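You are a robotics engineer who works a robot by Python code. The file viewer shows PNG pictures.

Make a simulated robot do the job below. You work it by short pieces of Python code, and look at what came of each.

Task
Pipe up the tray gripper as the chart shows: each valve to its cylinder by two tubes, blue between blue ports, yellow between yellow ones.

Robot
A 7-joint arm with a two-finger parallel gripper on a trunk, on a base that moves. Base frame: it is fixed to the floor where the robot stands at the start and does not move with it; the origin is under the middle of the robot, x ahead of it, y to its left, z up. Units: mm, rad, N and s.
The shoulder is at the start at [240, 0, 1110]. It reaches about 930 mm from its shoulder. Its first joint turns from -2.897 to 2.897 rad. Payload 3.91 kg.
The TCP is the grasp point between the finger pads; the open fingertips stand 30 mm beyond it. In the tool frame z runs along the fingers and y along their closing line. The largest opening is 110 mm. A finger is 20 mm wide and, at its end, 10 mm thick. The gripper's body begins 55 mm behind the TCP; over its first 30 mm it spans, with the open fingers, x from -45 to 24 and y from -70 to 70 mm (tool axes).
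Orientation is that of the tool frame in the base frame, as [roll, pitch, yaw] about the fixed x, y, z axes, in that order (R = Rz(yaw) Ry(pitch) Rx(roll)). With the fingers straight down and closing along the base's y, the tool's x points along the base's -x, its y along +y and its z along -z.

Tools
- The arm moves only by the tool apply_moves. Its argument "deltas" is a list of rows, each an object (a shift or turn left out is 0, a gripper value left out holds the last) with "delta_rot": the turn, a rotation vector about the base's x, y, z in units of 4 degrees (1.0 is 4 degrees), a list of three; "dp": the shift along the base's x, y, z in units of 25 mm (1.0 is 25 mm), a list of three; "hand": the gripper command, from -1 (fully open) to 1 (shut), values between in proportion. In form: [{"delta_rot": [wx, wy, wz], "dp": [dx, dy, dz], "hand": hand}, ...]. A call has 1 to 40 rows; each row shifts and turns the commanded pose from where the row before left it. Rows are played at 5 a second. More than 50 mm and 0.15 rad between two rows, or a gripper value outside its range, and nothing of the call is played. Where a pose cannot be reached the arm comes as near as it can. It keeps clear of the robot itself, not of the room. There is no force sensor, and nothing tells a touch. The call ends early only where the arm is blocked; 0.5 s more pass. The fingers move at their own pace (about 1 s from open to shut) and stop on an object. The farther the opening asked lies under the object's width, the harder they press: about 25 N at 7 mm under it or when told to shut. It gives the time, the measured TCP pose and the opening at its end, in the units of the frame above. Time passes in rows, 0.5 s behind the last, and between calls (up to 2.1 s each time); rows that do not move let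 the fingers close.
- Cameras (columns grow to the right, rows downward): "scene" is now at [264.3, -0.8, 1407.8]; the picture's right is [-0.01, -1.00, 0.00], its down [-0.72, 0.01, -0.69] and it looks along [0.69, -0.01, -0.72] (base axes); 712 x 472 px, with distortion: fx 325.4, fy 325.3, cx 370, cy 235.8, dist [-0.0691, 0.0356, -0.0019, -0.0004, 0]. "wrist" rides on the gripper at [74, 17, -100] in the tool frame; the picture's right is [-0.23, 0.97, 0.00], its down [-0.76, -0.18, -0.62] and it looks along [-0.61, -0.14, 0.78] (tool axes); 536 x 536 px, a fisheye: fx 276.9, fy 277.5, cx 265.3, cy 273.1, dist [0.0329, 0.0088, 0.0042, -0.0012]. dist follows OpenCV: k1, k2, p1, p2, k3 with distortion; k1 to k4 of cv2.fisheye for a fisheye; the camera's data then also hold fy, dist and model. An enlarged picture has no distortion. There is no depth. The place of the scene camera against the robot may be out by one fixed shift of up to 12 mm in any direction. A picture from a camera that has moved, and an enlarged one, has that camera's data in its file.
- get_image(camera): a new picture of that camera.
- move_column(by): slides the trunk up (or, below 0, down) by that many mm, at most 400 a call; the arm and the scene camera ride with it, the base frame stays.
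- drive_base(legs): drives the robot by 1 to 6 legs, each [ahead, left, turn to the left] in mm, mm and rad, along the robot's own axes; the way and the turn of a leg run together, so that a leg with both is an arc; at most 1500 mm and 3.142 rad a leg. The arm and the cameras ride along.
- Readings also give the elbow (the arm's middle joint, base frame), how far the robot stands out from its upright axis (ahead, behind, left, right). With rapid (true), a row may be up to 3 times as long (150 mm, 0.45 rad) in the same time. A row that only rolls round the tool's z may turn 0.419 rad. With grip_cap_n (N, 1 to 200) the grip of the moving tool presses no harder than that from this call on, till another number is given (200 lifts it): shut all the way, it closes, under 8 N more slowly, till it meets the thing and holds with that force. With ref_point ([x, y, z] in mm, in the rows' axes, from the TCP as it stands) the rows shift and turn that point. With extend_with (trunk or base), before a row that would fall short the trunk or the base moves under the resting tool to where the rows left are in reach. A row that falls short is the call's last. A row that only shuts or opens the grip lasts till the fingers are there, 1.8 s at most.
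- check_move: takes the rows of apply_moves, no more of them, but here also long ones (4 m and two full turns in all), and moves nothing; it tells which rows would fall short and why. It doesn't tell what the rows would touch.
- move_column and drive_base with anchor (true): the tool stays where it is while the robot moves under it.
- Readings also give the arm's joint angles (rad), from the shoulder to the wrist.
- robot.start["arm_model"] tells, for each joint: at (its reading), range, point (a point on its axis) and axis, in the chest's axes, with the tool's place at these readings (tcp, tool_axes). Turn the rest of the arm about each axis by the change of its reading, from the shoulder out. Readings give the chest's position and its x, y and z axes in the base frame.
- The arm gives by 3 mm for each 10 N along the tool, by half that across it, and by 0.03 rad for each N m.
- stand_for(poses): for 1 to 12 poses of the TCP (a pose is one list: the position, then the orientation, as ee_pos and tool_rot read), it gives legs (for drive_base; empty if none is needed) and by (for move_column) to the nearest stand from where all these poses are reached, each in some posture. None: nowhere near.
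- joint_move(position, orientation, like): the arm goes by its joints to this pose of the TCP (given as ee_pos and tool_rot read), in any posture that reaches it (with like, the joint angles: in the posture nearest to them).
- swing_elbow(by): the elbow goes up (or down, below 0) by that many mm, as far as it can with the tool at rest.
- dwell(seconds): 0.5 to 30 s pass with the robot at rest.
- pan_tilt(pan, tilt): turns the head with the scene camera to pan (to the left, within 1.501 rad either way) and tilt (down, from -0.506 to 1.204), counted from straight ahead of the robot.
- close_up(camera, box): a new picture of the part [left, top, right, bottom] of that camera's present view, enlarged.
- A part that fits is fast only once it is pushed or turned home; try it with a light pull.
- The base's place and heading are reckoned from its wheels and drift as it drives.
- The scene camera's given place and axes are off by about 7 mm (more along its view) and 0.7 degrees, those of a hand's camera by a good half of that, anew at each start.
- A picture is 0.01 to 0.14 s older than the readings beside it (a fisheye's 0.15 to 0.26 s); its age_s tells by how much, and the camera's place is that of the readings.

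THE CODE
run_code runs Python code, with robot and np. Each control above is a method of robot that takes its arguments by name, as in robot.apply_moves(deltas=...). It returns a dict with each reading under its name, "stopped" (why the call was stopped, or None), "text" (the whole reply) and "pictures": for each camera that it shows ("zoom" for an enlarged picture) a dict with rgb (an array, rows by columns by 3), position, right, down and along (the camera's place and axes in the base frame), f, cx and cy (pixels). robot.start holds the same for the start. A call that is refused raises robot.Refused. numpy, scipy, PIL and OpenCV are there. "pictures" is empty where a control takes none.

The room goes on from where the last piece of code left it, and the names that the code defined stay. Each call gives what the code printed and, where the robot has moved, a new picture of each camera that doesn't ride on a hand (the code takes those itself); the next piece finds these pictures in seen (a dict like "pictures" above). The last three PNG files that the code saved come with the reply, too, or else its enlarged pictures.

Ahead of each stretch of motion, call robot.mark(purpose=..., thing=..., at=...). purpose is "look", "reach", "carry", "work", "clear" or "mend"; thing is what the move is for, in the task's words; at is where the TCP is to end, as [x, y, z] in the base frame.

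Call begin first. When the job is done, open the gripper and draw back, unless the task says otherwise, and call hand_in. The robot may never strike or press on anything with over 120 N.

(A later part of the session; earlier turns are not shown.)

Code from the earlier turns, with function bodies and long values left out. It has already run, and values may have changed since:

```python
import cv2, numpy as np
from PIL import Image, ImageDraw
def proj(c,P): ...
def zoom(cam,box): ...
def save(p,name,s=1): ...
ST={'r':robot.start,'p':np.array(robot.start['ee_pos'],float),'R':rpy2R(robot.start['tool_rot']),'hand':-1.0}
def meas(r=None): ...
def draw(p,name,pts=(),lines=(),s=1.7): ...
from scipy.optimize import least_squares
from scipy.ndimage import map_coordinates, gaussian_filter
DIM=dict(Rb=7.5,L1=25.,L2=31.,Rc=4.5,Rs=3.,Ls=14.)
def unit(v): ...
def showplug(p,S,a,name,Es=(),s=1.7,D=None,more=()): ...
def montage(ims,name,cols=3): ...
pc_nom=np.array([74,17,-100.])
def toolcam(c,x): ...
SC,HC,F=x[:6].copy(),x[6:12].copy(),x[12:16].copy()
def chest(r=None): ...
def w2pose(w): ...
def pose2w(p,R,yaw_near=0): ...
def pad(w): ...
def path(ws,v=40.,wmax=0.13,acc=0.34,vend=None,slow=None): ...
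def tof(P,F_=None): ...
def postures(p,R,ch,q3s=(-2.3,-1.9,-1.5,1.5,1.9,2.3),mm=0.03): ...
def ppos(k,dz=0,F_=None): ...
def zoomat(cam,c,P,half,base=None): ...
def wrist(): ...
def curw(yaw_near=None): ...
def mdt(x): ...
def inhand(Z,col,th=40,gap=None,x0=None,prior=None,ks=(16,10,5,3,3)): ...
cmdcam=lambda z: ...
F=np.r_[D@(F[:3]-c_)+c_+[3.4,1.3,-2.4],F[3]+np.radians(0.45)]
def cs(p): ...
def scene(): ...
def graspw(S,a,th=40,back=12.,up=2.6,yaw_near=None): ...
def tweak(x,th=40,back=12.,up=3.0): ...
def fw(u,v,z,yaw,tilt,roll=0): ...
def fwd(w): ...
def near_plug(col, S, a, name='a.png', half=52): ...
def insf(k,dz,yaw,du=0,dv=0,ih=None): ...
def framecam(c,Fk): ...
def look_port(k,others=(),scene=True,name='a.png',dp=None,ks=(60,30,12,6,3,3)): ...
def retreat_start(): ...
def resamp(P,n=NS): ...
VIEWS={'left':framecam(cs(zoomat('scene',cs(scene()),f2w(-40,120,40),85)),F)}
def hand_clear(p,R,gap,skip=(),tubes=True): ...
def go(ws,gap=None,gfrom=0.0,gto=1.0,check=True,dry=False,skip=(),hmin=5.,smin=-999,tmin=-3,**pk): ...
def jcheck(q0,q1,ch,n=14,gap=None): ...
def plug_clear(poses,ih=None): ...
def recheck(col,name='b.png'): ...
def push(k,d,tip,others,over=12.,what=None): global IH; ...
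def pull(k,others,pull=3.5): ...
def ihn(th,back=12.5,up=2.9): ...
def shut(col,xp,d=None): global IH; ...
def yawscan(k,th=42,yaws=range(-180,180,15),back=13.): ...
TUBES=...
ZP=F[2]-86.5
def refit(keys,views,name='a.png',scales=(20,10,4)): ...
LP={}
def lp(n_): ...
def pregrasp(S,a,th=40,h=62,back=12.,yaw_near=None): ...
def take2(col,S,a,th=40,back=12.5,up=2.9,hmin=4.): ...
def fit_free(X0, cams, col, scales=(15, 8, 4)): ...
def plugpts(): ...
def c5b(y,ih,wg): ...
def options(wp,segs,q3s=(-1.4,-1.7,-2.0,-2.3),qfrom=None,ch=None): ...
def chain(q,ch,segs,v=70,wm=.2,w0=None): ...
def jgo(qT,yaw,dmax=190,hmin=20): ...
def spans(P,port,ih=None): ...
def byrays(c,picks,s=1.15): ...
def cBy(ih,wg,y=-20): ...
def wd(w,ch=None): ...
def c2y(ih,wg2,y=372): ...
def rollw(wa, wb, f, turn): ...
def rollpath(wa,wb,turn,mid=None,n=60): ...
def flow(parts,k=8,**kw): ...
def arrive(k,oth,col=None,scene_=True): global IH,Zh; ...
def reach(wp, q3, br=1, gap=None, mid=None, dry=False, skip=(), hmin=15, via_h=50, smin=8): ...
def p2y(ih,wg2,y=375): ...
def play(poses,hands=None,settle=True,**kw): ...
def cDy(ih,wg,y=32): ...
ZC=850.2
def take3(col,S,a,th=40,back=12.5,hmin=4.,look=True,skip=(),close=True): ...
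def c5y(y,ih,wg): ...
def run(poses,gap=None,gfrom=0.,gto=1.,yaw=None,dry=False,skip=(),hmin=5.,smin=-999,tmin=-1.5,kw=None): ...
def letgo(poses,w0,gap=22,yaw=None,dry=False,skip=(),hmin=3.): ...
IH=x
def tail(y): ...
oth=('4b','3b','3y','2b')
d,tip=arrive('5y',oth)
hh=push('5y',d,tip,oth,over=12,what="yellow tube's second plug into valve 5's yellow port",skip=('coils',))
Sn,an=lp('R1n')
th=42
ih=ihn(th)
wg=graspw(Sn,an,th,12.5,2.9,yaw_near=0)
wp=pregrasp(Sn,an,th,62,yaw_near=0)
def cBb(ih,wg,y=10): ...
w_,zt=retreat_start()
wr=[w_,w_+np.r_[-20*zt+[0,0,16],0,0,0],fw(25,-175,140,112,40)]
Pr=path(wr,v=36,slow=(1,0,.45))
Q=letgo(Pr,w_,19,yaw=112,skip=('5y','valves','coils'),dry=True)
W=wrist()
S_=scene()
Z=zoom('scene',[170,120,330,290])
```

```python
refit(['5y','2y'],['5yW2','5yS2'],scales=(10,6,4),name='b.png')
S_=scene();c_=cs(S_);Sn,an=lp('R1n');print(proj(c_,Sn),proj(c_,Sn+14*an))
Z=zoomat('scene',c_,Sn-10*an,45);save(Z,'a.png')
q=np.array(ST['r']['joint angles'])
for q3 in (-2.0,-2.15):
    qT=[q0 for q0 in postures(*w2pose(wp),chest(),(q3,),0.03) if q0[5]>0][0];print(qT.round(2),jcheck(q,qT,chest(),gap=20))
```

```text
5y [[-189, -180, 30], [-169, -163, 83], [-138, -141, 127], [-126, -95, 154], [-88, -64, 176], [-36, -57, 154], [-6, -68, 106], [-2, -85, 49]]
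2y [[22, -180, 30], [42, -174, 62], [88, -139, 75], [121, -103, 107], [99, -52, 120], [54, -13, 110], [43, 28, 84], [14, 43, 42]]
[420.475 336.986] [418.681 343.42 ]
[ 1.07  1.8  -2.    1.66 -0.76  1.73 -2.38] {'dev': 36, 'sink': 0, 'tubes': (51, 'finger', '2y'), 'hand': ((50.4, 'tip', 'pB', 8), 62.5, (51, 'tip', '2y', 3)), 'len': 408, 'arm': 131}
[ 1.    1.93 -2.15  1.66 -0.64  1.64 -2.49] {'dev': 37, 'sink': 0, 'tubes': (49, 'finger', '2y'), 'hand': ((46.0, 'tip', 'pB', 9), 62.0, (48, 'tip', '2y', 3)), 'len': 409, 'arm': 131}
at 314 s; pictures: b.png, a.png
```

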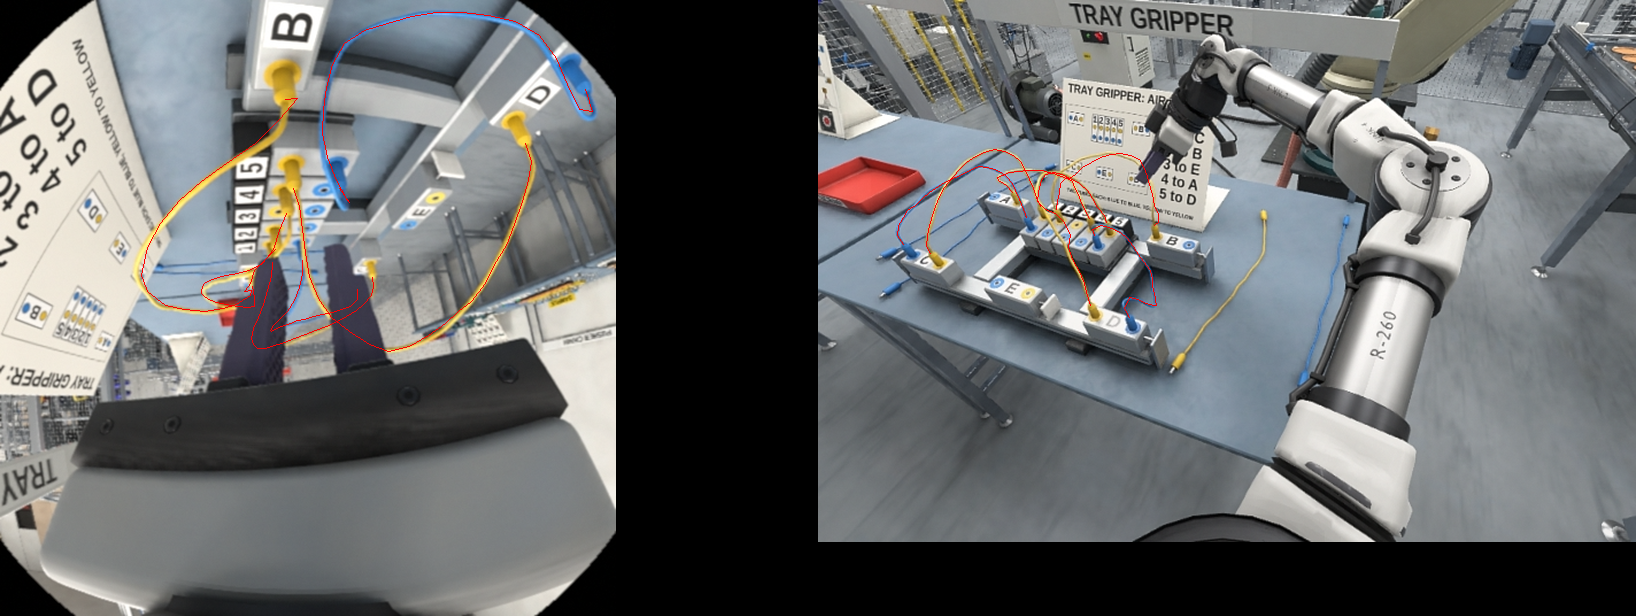

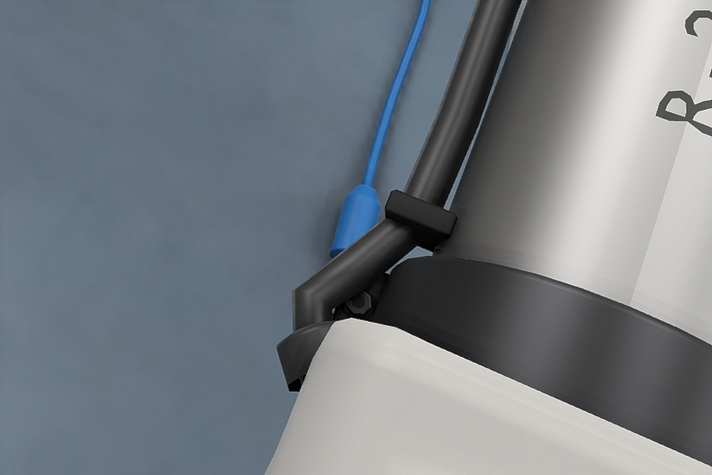

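```python
def take3(col,S,a,th=40,back=12.5,hmin=4.,look=True,skip=(),close=True,gap=27):
    if look: S,a=near_plug(col,S,a,name='c.png')
    el=np.degrees(np.arcsin(a[2]));flat=abs(el)<3.5;a=unit(a*[1,1,0]) if flat else a;t=np.radians(th);ez=meas(ST['r'])[0][2]-ST['p'][2]
    if flat:
        zb=.3*S[2]+.7*(ZP-ez);cp=ST['p']+ST['R']@pc_nom;S=cp+(S-cp)*(zb-cp[2])/(S[2]-cp[2])
    wg=graspw(S,a,th,back,3.0);wg[2]+=-back*a[2];wg[2]=max(wg[2],ZC+10*np.cos(t)-.7*ez-.3);h=curw()[2]-wg[2]
    go([wg],gap=gap,v=16 if h<75 else 24,hmin=hmin,tmin=-3.5,skip=skip,slow=None if h<75 else (0,.6,.5))
    t0=th+(np.clip(el,-1.5,1.5)*.6 if flat else el);Z=zoom('wrist',[210,180,320,290])
    x,E,c=inhand(Z,col,th=t0,ks=(30,18,10,5,3,3),prior=lambda x:np.array([(x[3]-np.radians(t0))/np.radians(.25 if flat else 1)]));showplug(c,*mdt(x),'a.png',s=1.3)
    want=2.9+10*(np.cos(t)-np.cos(np.radians(40)));cz=meas(ST['r'])[0][2]-30*np.sin(t)-10*np.cos(t)
    d=tweak(x,th,back,want);d=d-(d@ST['R'][:,1])*ST['R'][:,1]*(abs(d@ST['R'][:,1])<2.5);d[2]=np.clip(d[2],min(0,max(-2.5,ZC-.4-cz)),0)
    if d[2]>-0.7: d[2]=0
    if np.hypot(*d[:2])<1.5: d[:2]=0
    print('corner z %.1f'%cz,'last tweak',d)
    if not close: return x
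    assert np.linalg.norm(d)<7 and abs(x[4])<.2,'look first'
    return shut(col,x,d)
qT=[q0 for q0 in postures(*w2pose(wp),chest(),(-2.05,),0.03) if q0[5]>0][0]
robot.mark(purpose='reach',thing="blue tube's first plug (for cylinder B)",at=[float(v) for v in w2pose(wg)[0]])
r=jgo(qT,fwd(wp)[3])
S2,a2=near_plug('b',Sn,an,name='c.png')
```

```text
{'dev': 36, 'sink': 0, 'tubes': (50, 'finger', '2y'), 'hand': ((49.2, 'tip', 'pB', 8), 62.4, (50, 'tip', '2y', 3)), 'len': 408, 'arm': 131}
t 319.2 pos [856.3, -585.9, 939.2] rot [3.141, -0.835, -3.041] gap 19.9 q [1.066, 1.799, -2.011, 1.653, -0.757, 1.726, -2.388] elbow [790.4, -818.3, 1223.5] chest [390.6, -686.3, 1156.0] stopped None
   wanted [ 1.048  1.845 -2.05   1.657 -0.717  1.701 -2.418] err [-0.383 -0.355  0.88 ]
plug [ 812.859 -593.382  852.768] az -173.1 el -1.7 e 0.12 n 163 frame [-150. -533.  -87.]
at 319 s; pictures: scene, c.png
```

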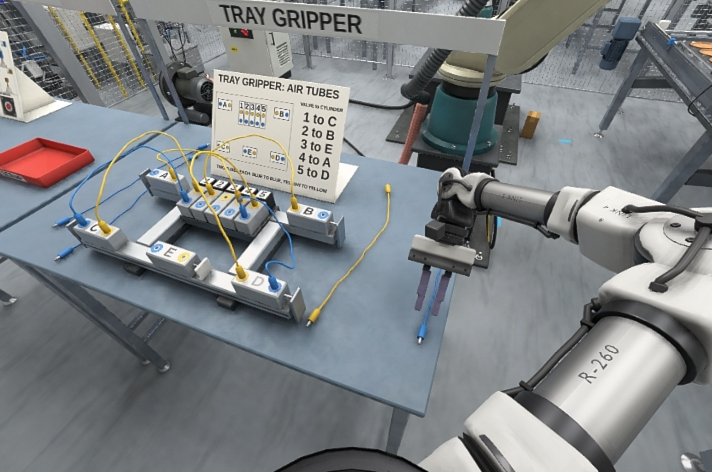

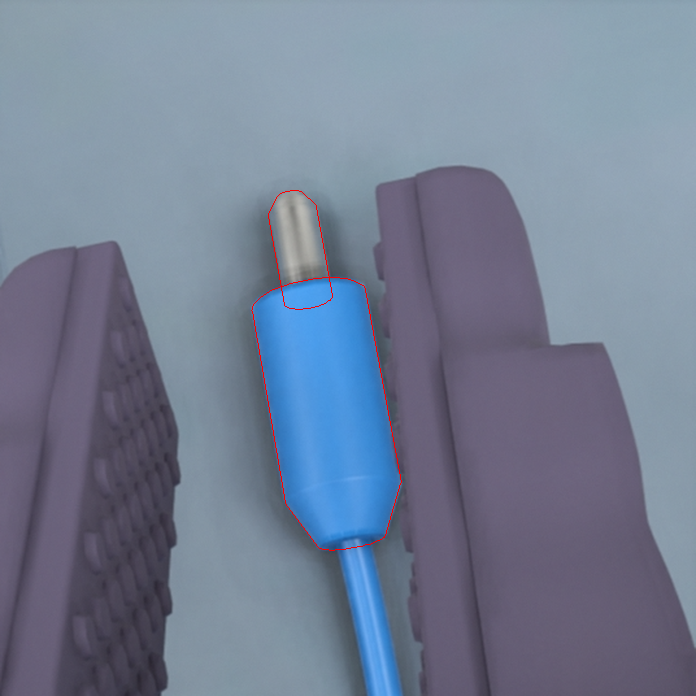

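```python
th=42;x=take3('b',S2,a2,th,look=False)
```

```text
rows 7 | sim err 0.0 marg [1.8  0.37 0.48 0.91 2.02 0.28 0.59] end [ 1.05  1.71 -2.09  1.64 -0.85  1.66 -2.41] 
  hand (181.8, 'body', 'pB', 3) table 1.2 tubes (219, 'body', '5b', 3) | arm 69 ('flange', 'table') tubes (219, 'body', '5b') | every row is in reach
t 320.8 pos [846.9, -589.0, 876.6] rot [3.141, -0.839, -3.026] gap 26.8 q [1.045, 1.707, -2.087, 1.635, -0.845, 1.656, -2.417] elbow [796.5, -816.4, 1192.5] chest [390.0, -686.8, 1157.2] stopped None
   err [-0.495  0.227 -0.19 ] [ 0.014  0.073 -0.267]
in hand: shoulder [ 3.589  0.576 42.764] angle 40.98 side -0.21 | tips 12.0 behind shoulder, axis 5.7 below tips, y at grip 0.64 e 0.21 303
corner z 849.1 last tweak [0. 0. 0.]
t 321.5 pos [847.1, -589.1, 876.6] rot [3.141, -0.839, -3.026] gap 12.7 q [1.045, 1.709, -2.087, 1.635, -0.845, 1.656, -2.416] elbow [796.5, -816.4, 1192.5] chest [390.1, -686.8, 1157.1] stopped None
in hand: shoulder [ 5.391 -0.669 42.315] angle 41.34 side -0.44 | tips 12.8 behind shoulder, axis 4.1 below tips, y at grip -0.53 e 0.25 130
at 322 s; pictures: scene, a.png, b.png
```

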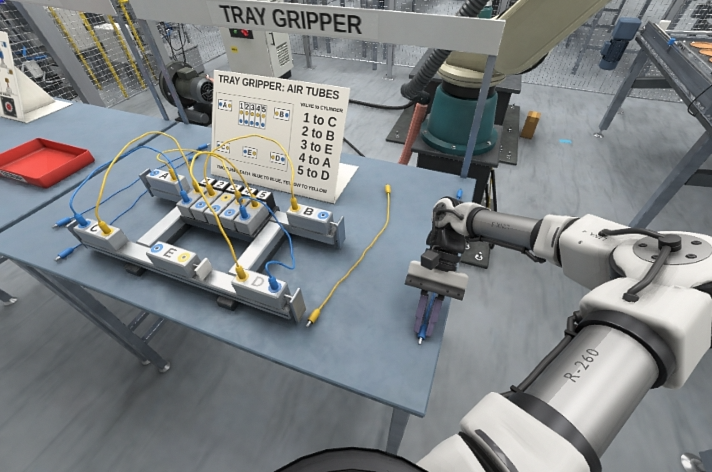

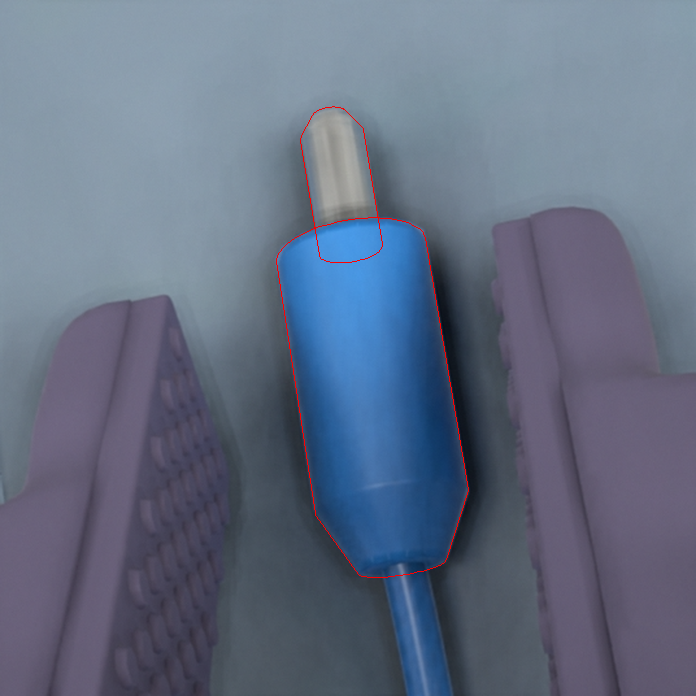

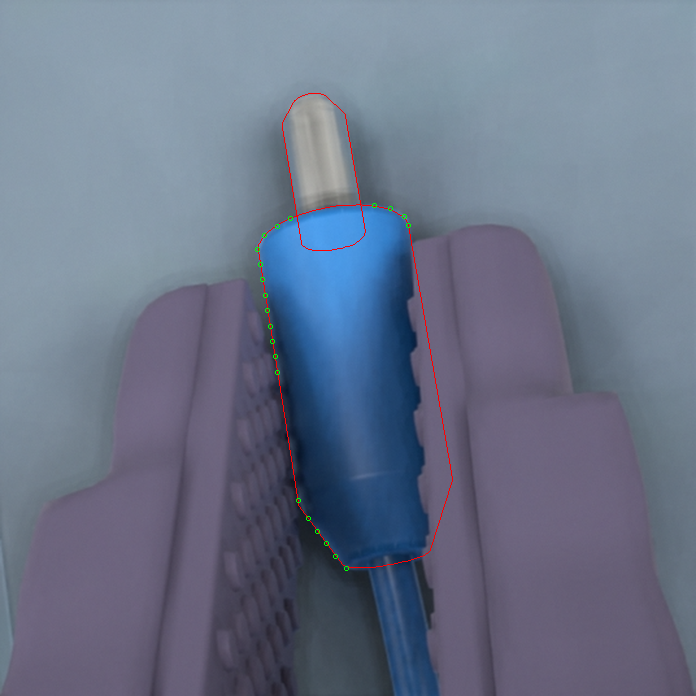

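```python
wg=curw();u,v,_,y0=fwd(wg)[:4];y=5
ws=[fw(u+4,v+1,-45,y0,-44),fw(-100,-510,30,0,-16),fw(-52,-445,82,0,16),fw(-15,-345,92,y-2,38),insf('Bb',60,y,-5,-16),insf('Bb',42,y,-1,-2),insf('Bb',26,y)]
P=path([wg]+ws,v=40,slow=(1,1,.45));print(plug_clear(P[2:]));Q=run(P,yaw=y,dry=True)
print([round(wd(pose2w(p,R))) for p,R in P[::2]])
```

```text
(np.float64(12.0), 'B', 17)
rows 20 | sim err 0.0 marg [1.59 0.   0.49 0.32 0.82 0.35 0.59] end [ 0.61  2.02 -1.89  2.   -2.04  1.19 -1.29] 
  hand (32.1, 'tip', 'B', 19) table 4.1 tubes (31, 'cam', '5b', 19) | arm 79 ('flange', 'table') tubes (28, 'cam', '5b') | every row is in reach
[539, 522, 490, 455, 425, 399, 378, 392, 432, 447]
at 322 s; pictures: scene
```

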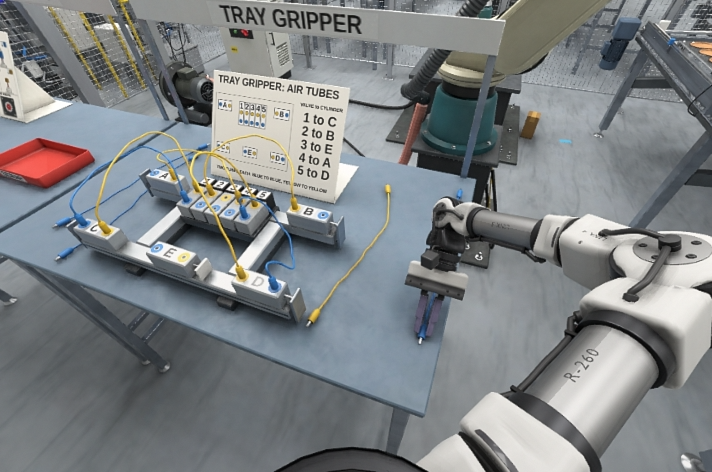

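```python
robot.mark(purpose='carry',thing="blue tube's first plug to cylinder B's blue port",at=[float(v) for v in P[-1][0]])
r=run(P,yaw=y)
oth=('By','5y','4b','3b','3y');d,tip=arrive('Bb',oth);save(wrist(),'c.png',1.4)
```

```text
rows 20 | sim err 0.0 marg [1.59 0.   0.49 0.32 0.82 0.35 0.59] end [ 0.61  2.02 -1.89  2.   -2.04  1.19 -1.29] 
  hand (32.1, 'tip', 'B', 19) table 4.1 tubes (31, 'cam', '5b', 19) | arm 79 ('flange', 'table') tubes (28, 'cam', '5b') | every row is in reach
t 326.0 pos [930.6, -300.6, 1002.7] rot [3.13, 0.721, -2.957] gap 12.9 q [0.668, 1.777, -1.698, 1.998, -2.164, 1.417, -1.431] elbow [831.5, -679.5, 1220.3] chest [389.4, -687.1, 1152.7] stopped None
   err [-0.013 -1.062  1.261] [ 0.053  0.039 -0.164]
in hand: shoulder [ 5.111 -0.624 42.221] angle 39.87 side -0.68 | tips 12.7 behind shoulder, axis 3.9 below tips, y at grip -0.41 e 0.16 80
pnp [ 2.92  -0.225 -1.71   0.006 -0.013  0.005] [('Bb', 111, 0.27), ('By', 86, 0.36), ('5y', 82, 0.28)]
shoulder - port [-2.053  1.134 25.582] tip [-2.051  1.152 12.088] | tool - commanded [-1.9    1.333 -0.371]
at 326 s; pictures: scene, b.png, a.png, c.png
```

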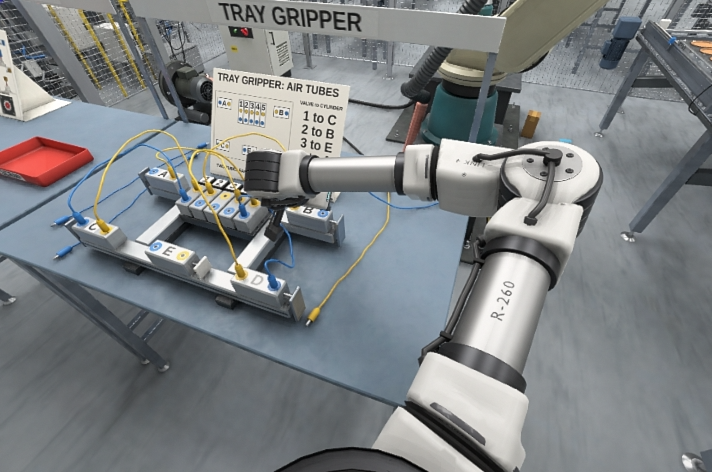

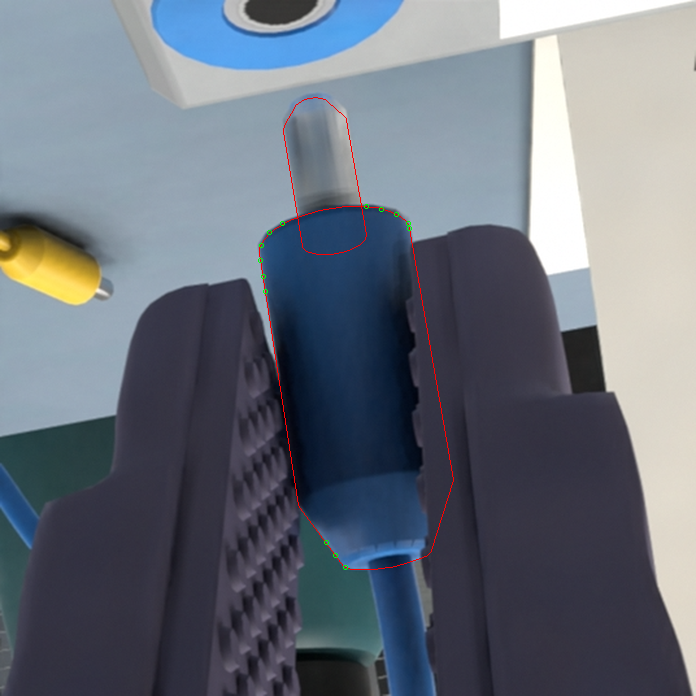

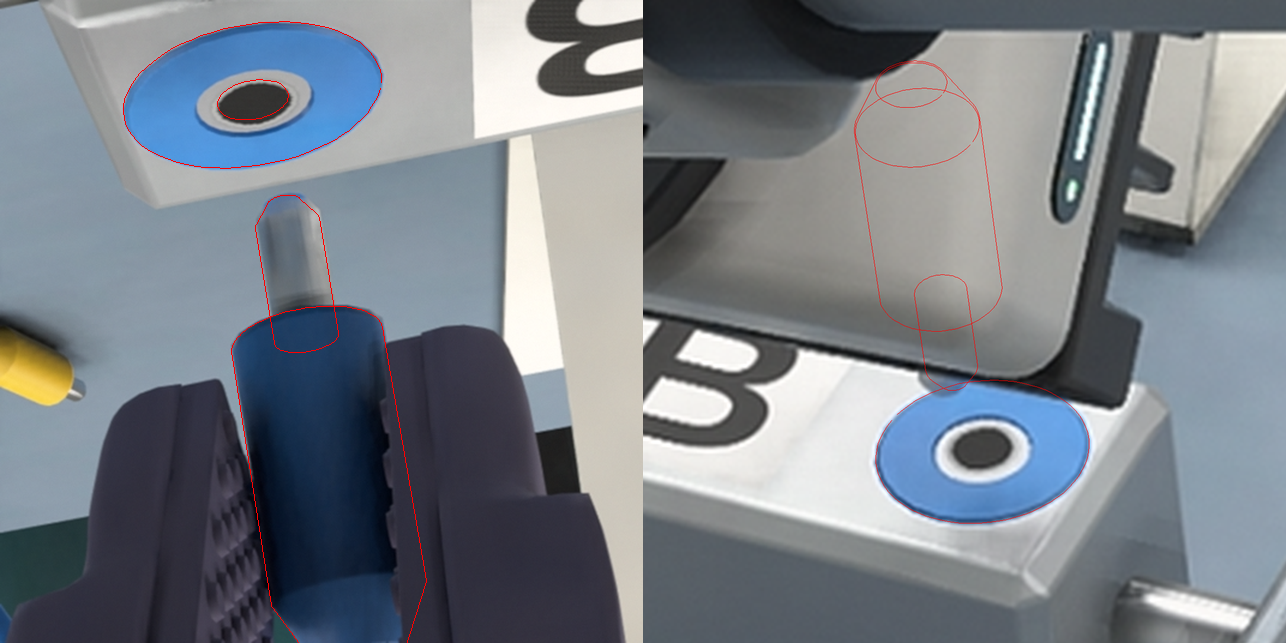

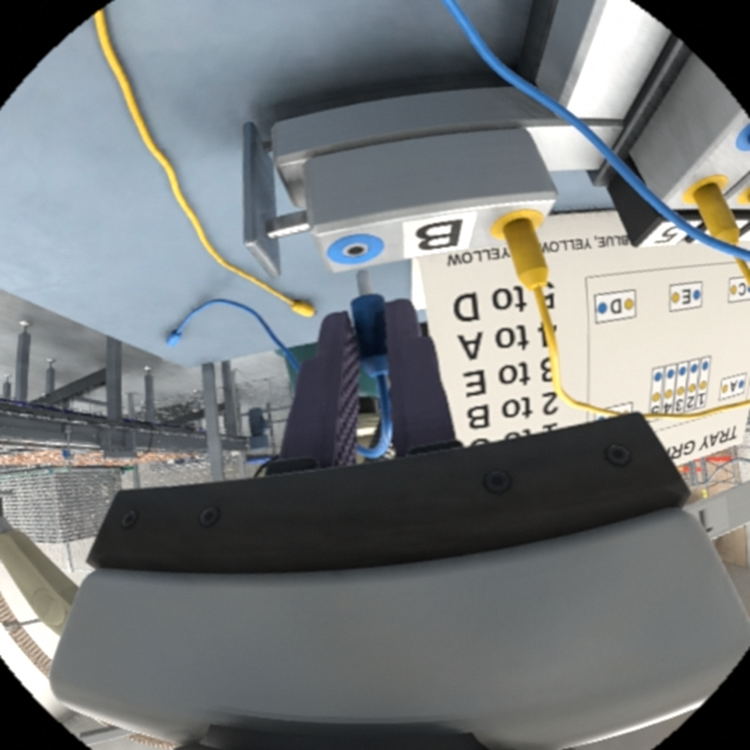

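```python
hh=push('Bb',d,tip,oth,over=12,what="blue tube's first plug into cylinder B's blue port")
if abs(hh)<0.9: pull('Bb',oth)
```

```text
tilt fix 0.0 hand (9.1, 'tip', 'pB', 4) (14, 'cam', '5b', 4)
t 327.9 pos [934.6, -301.3, 979.9] rot [3.124, 0.762, -2.966] gap 13.3 q [0.658, 1.747, -1.759, 2.005, -2.26, 1.401, -1.377] elbow [835.9, -677.4, 1210.7] chest [387.7, -689.2, 1153.2] stopped None
   err [ 1.935 -0.619 16.043] [ 0.726 -2.226 -0.446]
pnp [ 1.286  1.114 -0.283 -0.027 -0.007  0.014] [('Bb', 11, 0.51), ('By', 84, 0.24)]
shoulder - port [1.7   0.131 5.236] tip [ 2.143  0.29  -8.25 ] | tool - commanded [-1.344  1.117 16.038]
plug stands 8.83 over the port (e 0.51 n 31)
slid 3.6 in the grip
at 328 s; pictures: scene, a.png
```

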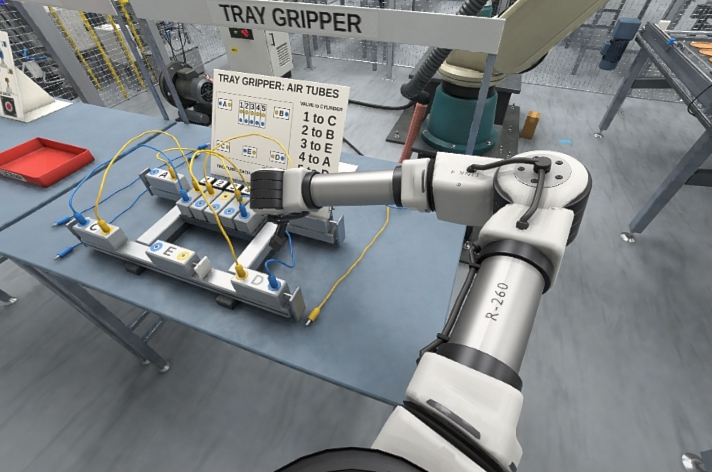

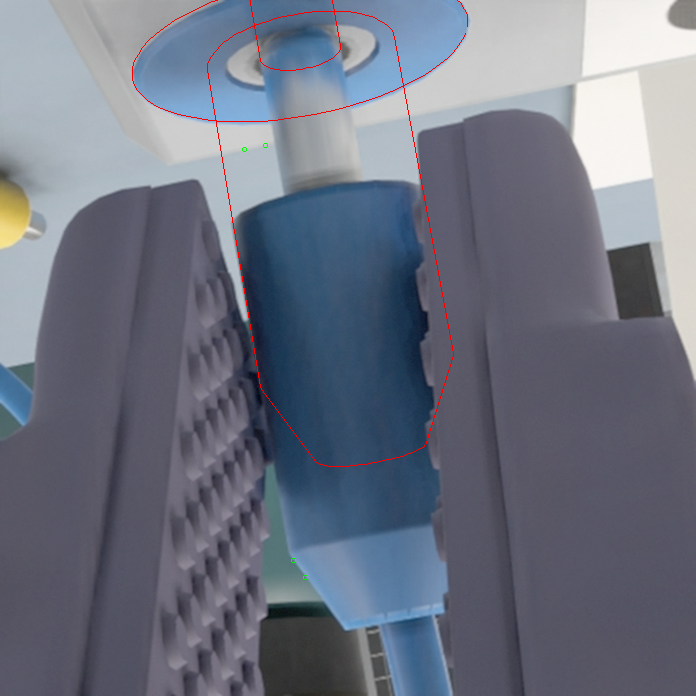

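```python
Zh=zoom('wrist',[210,165,330,295]);save(Zh,'a.png',1.3)
S_=scene();Zs=zoomat('scene',cs(S_),ppos('Bb',15),39);save(Zs,'b.png',1.3)
x0=IH.copy();x0[[0,2]]-=6*np.array([np.sin(x0[3]),np.cos(x0[3])])
for a0 in (40,50,60):
    x0[3]=np.radians(a0);x,E,c=inhand(Zh,'b',x0=x0,ks=(30,20,12,6,3,3))
showplug(c,*mdt(x),'c.png',s=1.3,Es=E[::6]);print(IH,x,ST['p'],meas(ST['r'])[0])
```

```text
in hand: shoulder [ 2.556 -0.448 35.501] angle 52.50 side 0.21 | tips 5.4 behind shoulder, axis 2.8 below tips, y at grip -0.51 e 0.14 49
in hand: shoulder [ 2.749 -0.335 35.271] angle 53.15 side 0.48 | tips 5.4 behind shoulder, axis 2.6 below tips, y at grip -0.49 e 0.12 50
in hand: shoulder [ 2.749 -0.335 35.272] angle 53.15 side 0.48 | tips 5.4 behind shoulder, axis 2.6 below tips, y at grip -0.49 e 0.12 50
[ 2.895 -0.611 39.548  0.714 -0.01 ] [ 2.749 -0.335 35.272  0.928  0.008] [ 932.665 -300.681  963.857] [ 934.6 -301.3  979.9]
at 328 s; pictures: a.png, b.png, c.png
```

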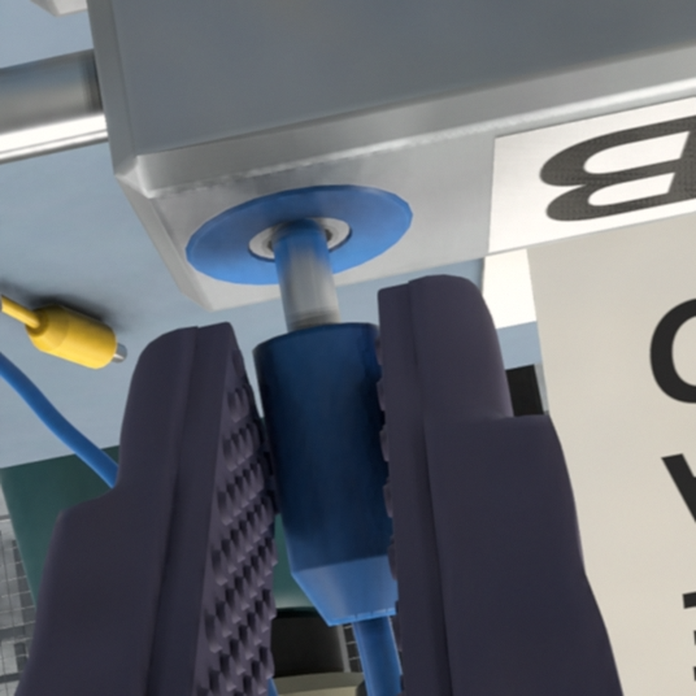

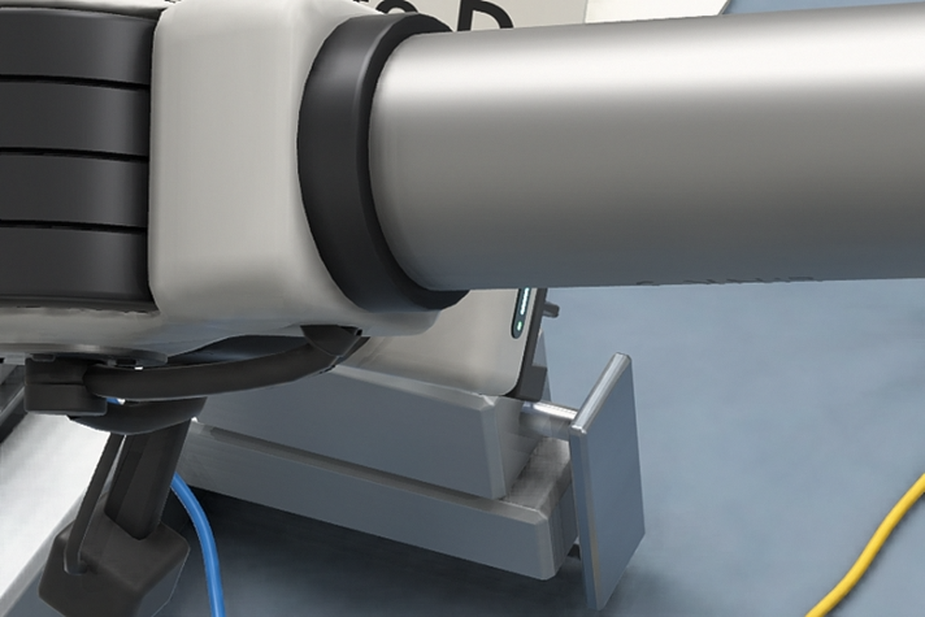

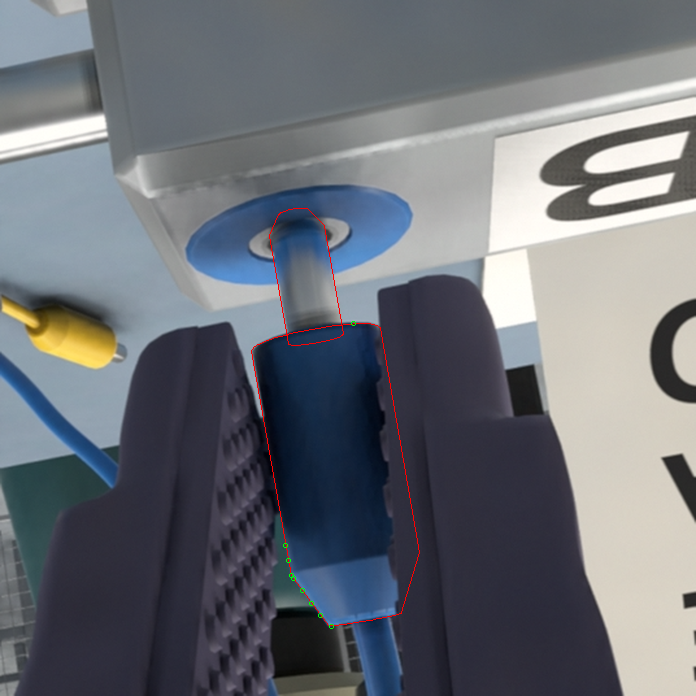

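```python
Zt=zoom('wrist',[222,170,302,250]);im=Image.fromarray(Zt['rgb']);print(im.size)
h_,w_=Zt['rgb'].shape[:2];im.crop((int(w_*.15),int(h_*.1),int(w_*.85),int(h_*.8))).resize((900,900),Image.BICUBIC).save('a.png')
IH_old=IH.copy();IH=x.copy();ST['off']=meas(ST['r'])[0]-ST['p']
d,tip,_=look_port('Bb',oth,scene=False,name='b.png',dp=ST['off'])
```

```text
(536, 536)
pnp [ 2.75  -4.228 -3.32  -0.026 -0.009  0.016] [('Bb', 98, 0.26), ('By', 83, 0.3)]
shoulder - port [-1.441 -0.299 11.948] tip [-3.881 -0.392 -1.323] | tool - commanded [-1.548  1.013 15.933]
at 328 s; pictures: a.png, b.png
```

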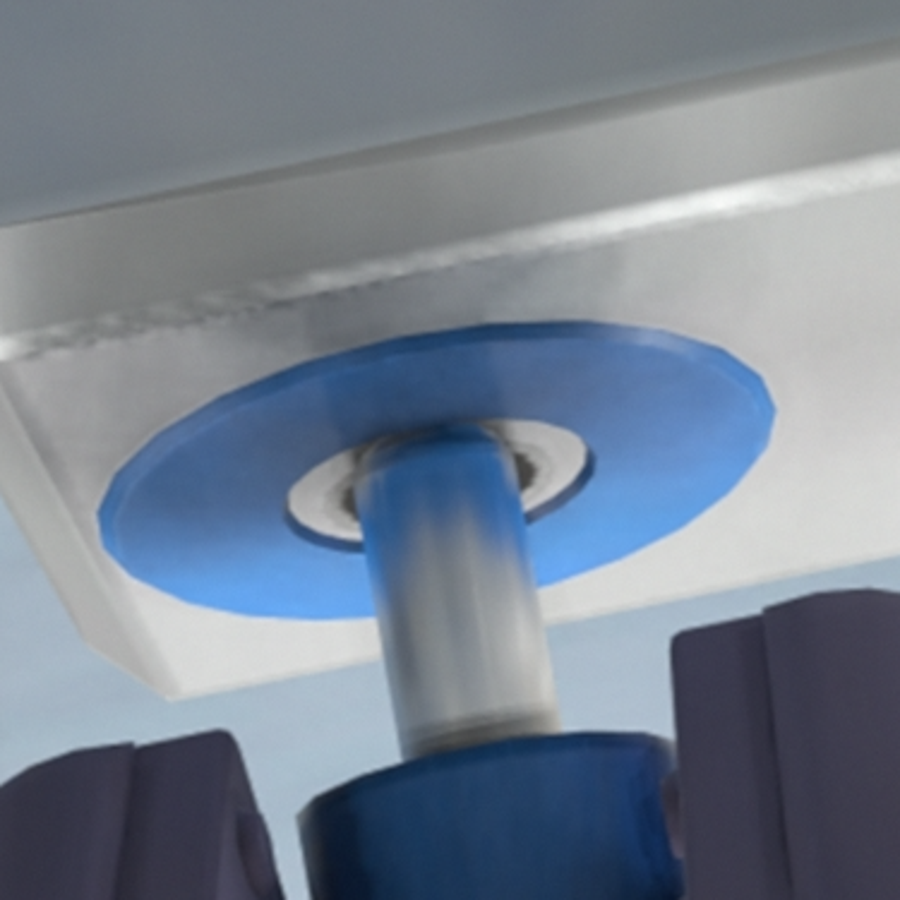

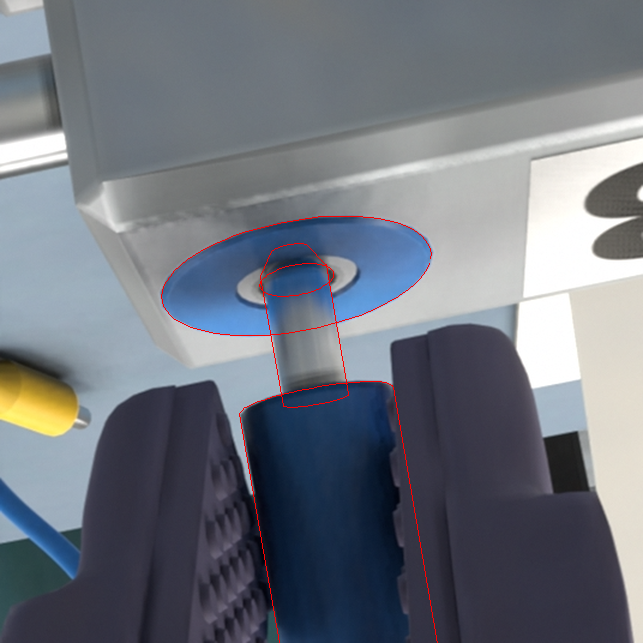

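```python
w0=curw();wa=w0+np.r_[0,0,19,0,0,0];wb=pad(insf('Bb',22,22));print(fwd(w0),fwd(wb))
print([hand_clear(*w2pose(pad(insf('Bb',dz,22))),g,skip=('B',)) for dz,g in((22,13),(4,13),(4,20))])
robot.mark(purpose='mend',thing="blue plug that missed cylinder B's blue port",at=[float(v) for v in w2pose(wb)[0]])
r=go([wa,wb],v=12,wmax=.07,hmin=-20,skip=('B',))
x=recheck('b');IH=x;ST['off']=np.zeros(3)
d,tip,Zh=look_port('Bb',oth,scene=True)
```

```text
[  19.9 -253.     1.2    5.    41.3    0.4] [  19.6 -252.5   27.4   22.    53.1   -0.5]
[((22.5, 'tip', 'pB'), 111.2, (19, 'cam', '5b')), ((4.5, 'tip', 'pB'), 93.2, (15, 'cam', '5b')), ((4.5, 'tip', 'pB'), 93.2, (15, 'cam', '5b'))]
rows 10 | sim err 0.1 marg [2.07 0.4  0.76 0.42 0.34 0.61 1.51] end [ 0.79  1.76 -1.81  2.14 -2.52  1.18 -1.49] 
  hand (-1.7, 'tip', 'pB', 0) table 87.3 tubes (9, 'cam', '5b', 0) | arm 102 ('flange', 'pD') tubes (6, 'cam', '5b') | every row is in reach
t 330.3 pos [931.7, -308.1, 985.1] rot [-3.13, 0.926, -2.642] gap 13.1 q [0.799, 1.77, -1.808, 2.157, -2.519, 1.178, -1.484] elbow [824.8, -727.2, 1217.4] chest [389.9, -685.8, 1152.1] stopped None
   err [ 1.238 -0.726 -0.354] [ 0.031  0.12  -0.086]
in hand: shoulder [ 1.821 -0.438 34.826] angle 52.70 side 0.02 | tips 4.4 behind shoulder, axis 2.7 below tips, y at grip -0.45 e 0.09 79
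pnp [ 2.326 -0.091 -2.103  0.011 -0.012  0.004] [('Bb', 111, 0.41), ('By', 76, 0.83), ('5y', 82, 0.43)]
shoulder - port [-2.324  0.065 21.344] tip [-2.364  0.013  7.851] | tool - commanded [-2.355  0.301 -1.335]
at 330 s; pictures: scene, b.png, a.png
```

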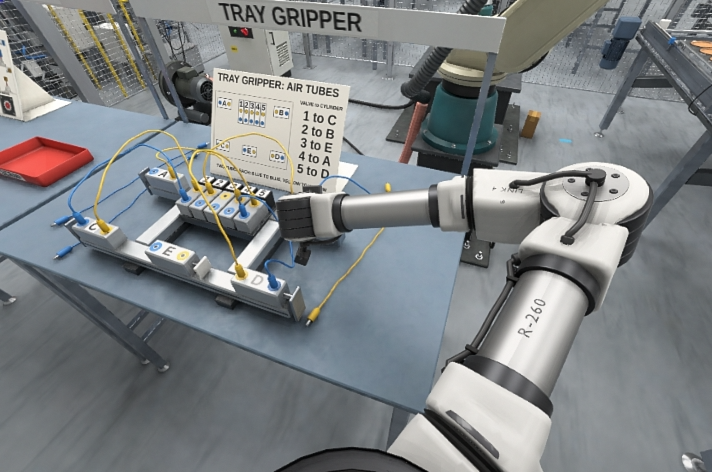

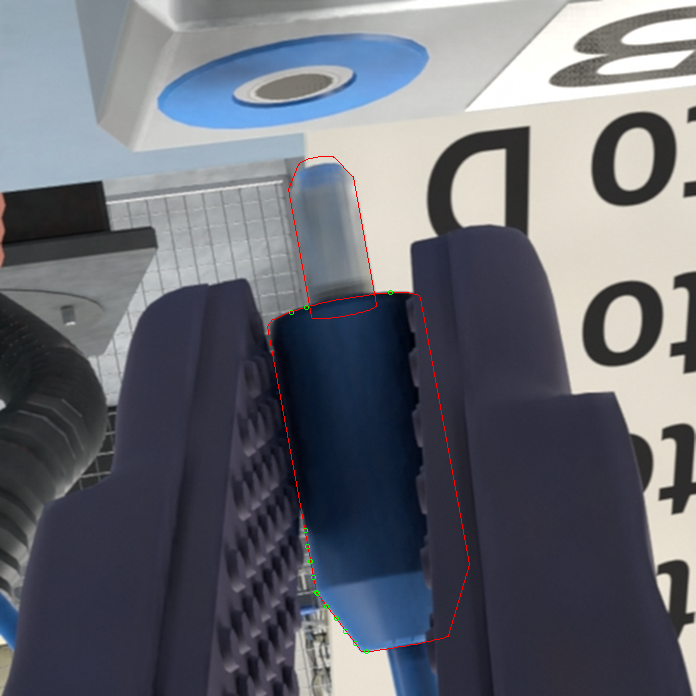

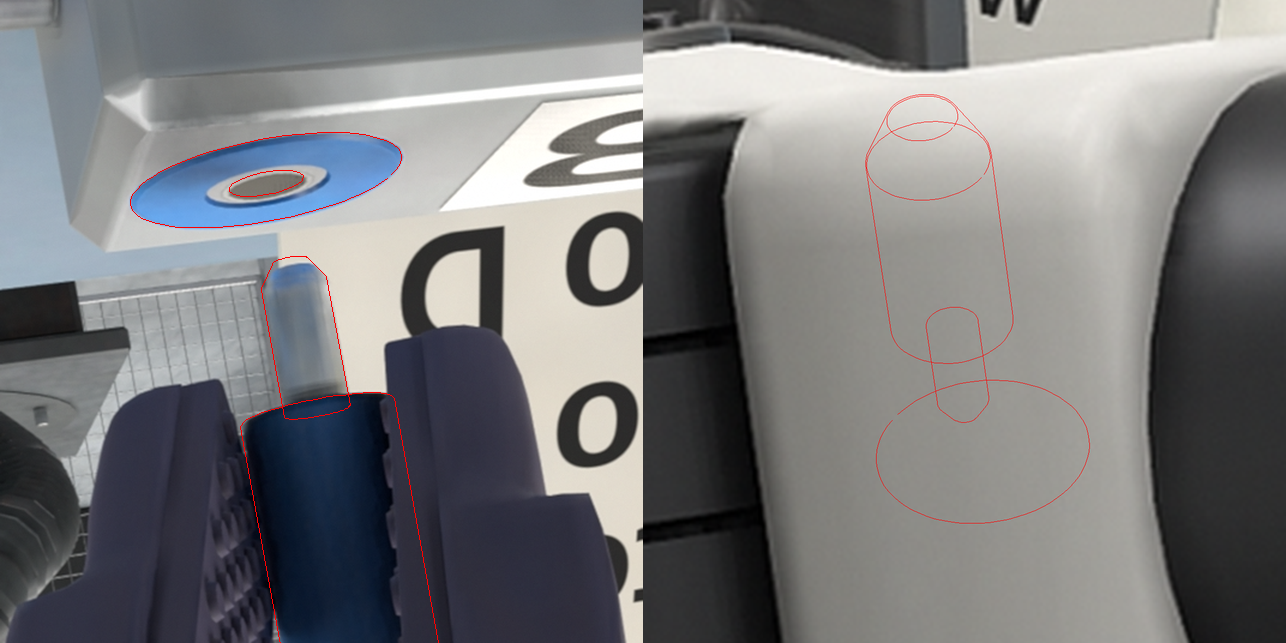

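```python
print(DIM,HC,pc_nom)
Zb=zoom('wrist',[220,200,310,290]);g=(Zb['rgb']/255.)**.6;Image.fromarray((g*255).astype('uint8')).resize((1072,1072),Image.BICUBIC).save('a.png')
```

```text
{'Rb': np.float64(6.932585481700401), 'L1': np.float64(24.246066450802232), 'L2': np.float64(30.18683145469299), 'Rc': np.float64(3.965853795208631), 'Rs': 2.97065, 'Ls': 13.493799999999998, 'ch': np.float64(0.18752531514751464)} [ 0.057 -1.446  2.432 -0.003  0.    -0.001] [  74.   17. -100.]
at 330 s; pictures: a.png
```

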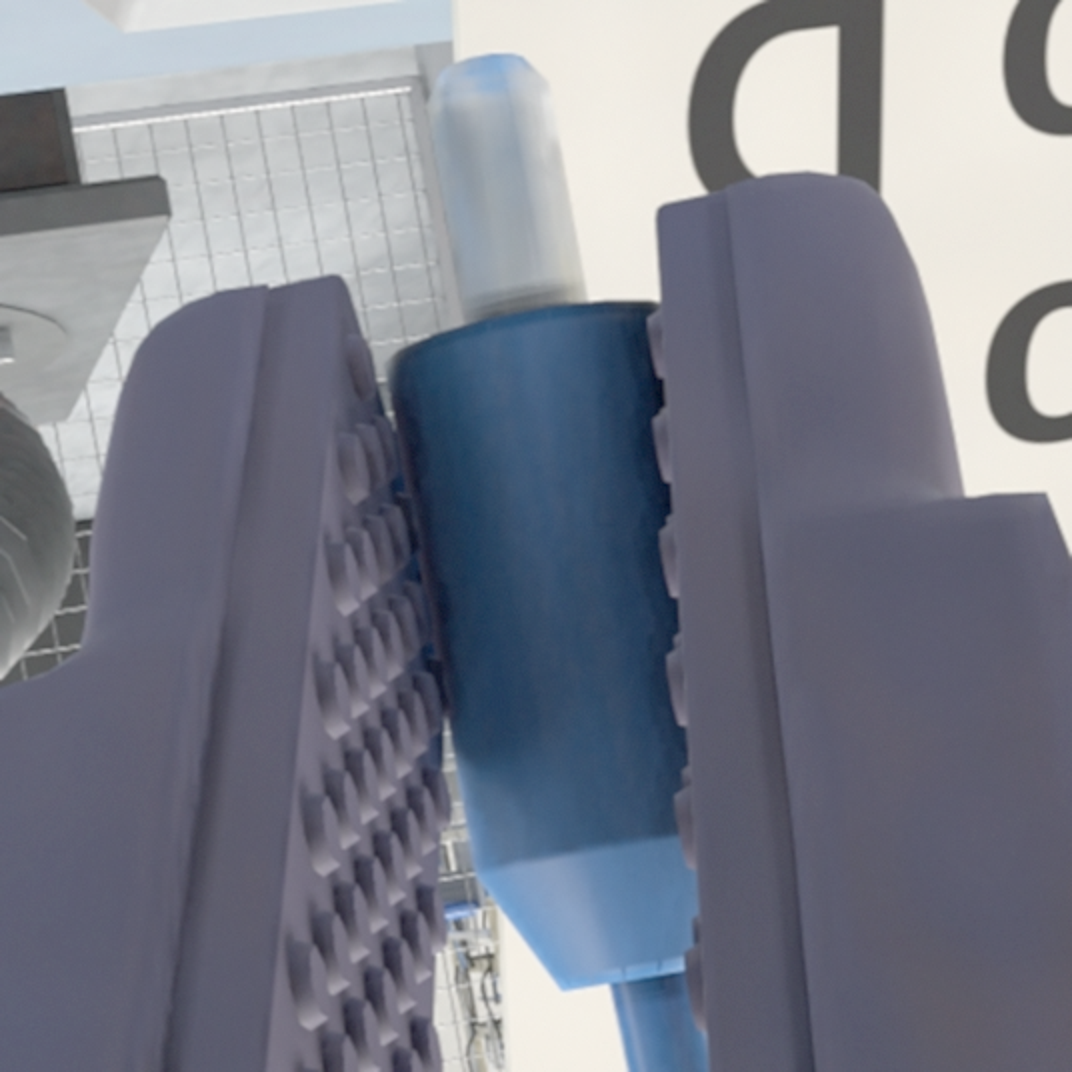

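```python
def plug_curves(c,x):
    S,a=mdt(x);cp=c['position'];e1=unit((cp-S)-((cp-S)@a)*a);e2=np.cross(a,e1);e2*=np.sign(e2[1]);D=DIM;C={}
    arc=lambda t,r,a0,a1,n:S+t*a+r*(np.outer(np.cos(np.radians(np.linspace(a0,a1,n))),e1)+np.outer(np.sin(np.radians(np.linspace(a0,a1,n))),e2))
    dist=np.linalg.norm((cp-S)-((cp-S)@a)*a);side=lambda t0,t1,r0,r1,sg,n:np.array([S+t*a+r*((r/dist)*e1+sg*np.sqrt(1-(r/dist)**2)*e2) for t,r in zip(np.linspace(t0,t1,n),np.linspace(r0,r1,n))])
    C['sh']=arc(-D['ch']*.5,D['Rb']-D['ch']*.5,-70,45,24);C['jn']=arc(-D['L1'],D['Rb'],-70,30,20);C['rear']=arc(-D['L2'],D['Rc'],-60,45,10)
    C['L']=side(-2,-D['L1']+1,D['Rb'],D['Rb'],-1,24);C['cone']=side(-D['L1']-.8,-D['L2']+.8,D['Rb']-.4,D['Rc']+.4,-1,8)
    C['sR']=side(3,D['Ls']-2.5,D['Rs'],D['Rs'],1,10);C['sL']=side(3,D['Ls']-2.5,D['Rs'],D['Rs'],-1,10);C['tip']=arc(D['Ls'],D['Rs']*.55,-35,35,5)
    out={}
    for k,P in C.items():
        uv=proj(c,P);T=np.gradient(uv,axis=0);T/=np.linalg.norm(T,axis=1,keepdims=True);out[k]=(uv,np.c_[-T[:,1],T[:,0]])
    return out
def gradfit(Z,x0,ks=(6,4,3,2.5),use=('sh','jn','rear','L','cone','sR','sL','tip'),prior=None,name=None,verbose=True):
    c=toolcam(Z,HC);im=gaussian_filter((Z['rgb']/255.)**.7*255,(.9,.9,0));x=np.array(x0,float)
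    for k in ks:
        cv=plug_curves(c,x);Es={}
        for nm in use:
            uv,N=cv[nm];t=np.arange(-k-1,k+1.01,.25);X=uv[:,None]+N[:,None]*t[None,:,None];v=np.stack([map_coordinates(im[...,j],[X[...,1],X[...,0]],order=1,mode='nearest') for j in range(3)],-1)
            g=np.linalg.norm(v[:,4:]-v[:,:-4],axis=2);tg=t[2:-2];i=g.argmax(1);ok=(i>0)&(i<len(tg)-1)&(g.max(1)>2.5);Es[nm]=(uv+N*tg[i][:,None],ok)
        def f(x,parts=False):
            cv=plug_curves(c,x);r={nm:((Es[nm][0]-cv[nm][0])*cv[nm][1]).sum(1)[Es[nm][1]] for nm in use}
            if parts: return r
            return np.concatenate(list(r.values())+([prior(x)] if prior else []))
        s=least_squares(f,x,loss='soft_l1',f_scale=.5,x_scale=[1,1,1,.02,.02]);x=s.x
    S,a=mdt(x);dd=S-[0,0,30];r=f(x,True)
    if verbose: print('grad: shoulder',S,'angle %.1f side %.1f'%tuple(np.degrees(x[3:])),'| behind %.1f below %.1f y %.2f'%(dd@a,dd@np.array([-np.cos(x[3]),0,np.sin(x[3])]),(S-18*a)[1]),'tip',S+13.5*a,{k:(len(v),round(float(np.median(v)),1) if len(v) else None) for k,v in r.items()})
    if name:
        I=Image.fromarray((((Z['rgb']/255.)**.6)*255).astype('uint8')).resize((1072,1072),Image.BICUBIC);d_=ImageDraw.Draw(I);cv=plug_curves(c,x)
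        for nm in use:
            d_.line([tuple(2*p+.5) for p in cv[nm][0]],fill=(255,0,0))
            for p in Es[nm][0][Es[nm][1]]: d_.ellipse([2*p[0]-1.5,2*p[1]-1.5,2*p[0]+2.5,2*p[1]+2.5],outline=(0,255,0))
        I.save(name)
    return x
for a0 in (45,49,53):
    x0=IH.copy();S,a=mdt(x0);mid=S-15*a;x0[3]=np.radians(a0);x0[:3]=mid+15*mdt(x0)[1];xg=gradfit(Zb,x0,ks=(10,6,4,3,2.5),name='a.png')
xg2=gradfit(Zb,xg,use=('sh','jn','rear','L','cone','sR','sL'))
```

```text
grad: shoulder [ 1.446 -0.511 34.752] angle 47.7 side 0.6 | behind 4.3 below 2.5 y -0.68 tip [11.43  -0.381 43.838] {'sh': (24, 0.1), 'jn': (19, 0.2), 'rear': (8, -0.8), 'L': (20, 0.3), 'cone': (3, 1.2), 'sR': (9, 0.4), 'sL': (9, -0.1), 'tip': (5, 0.1)}
grad: shoulder [ 1.438 -0.512 34.748] angle 47.6 side 0.5 | behind 4.3 below 2.5 y -0.68 tip [11.412 -0.384 43.844] {'sh': (24, 0.1), 'jn': (19, 0.2), 'rear': (8, -0.8), 'L': (20, 0.1), 'cone': (3, 1.2), 'sR': (9, 0.3), 'sL': (9, -0.2), 'tip': (5, 0.1)}
grad: shoulder [ 1.449 -0.509 34.746] angle 47.7 side 0.5 | behind 4.3 below 2.5 y -0.67 tip [11.428 -0.386 43.837] {'sh': (24, 0.0), 'jn': (19, 0.2), 'rear': (8, -0.7), 'L': (20, 0.2), 'cone': (3, 1.4), 'sR': (9, 0.1), 'sL': (9, -0.2), 'tip': (5, 0.1)}
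grad: shoulder [ 1.561 -0.494 34.772] angle 48.6 side 0.6 | behind 4.3 below 2.5 y -0.67 tip [11.68  -0.361 43.708] {'sh': (24, 0.2), 'jn': (19, 0.1), 'rear': (8, -0.3), 'L': (18, 0.3), 'cone': (3, 2.3), 'sR': (9, -0.0), 'sL': (10, -0.3)}
at 330 s; pictures: a.png
```

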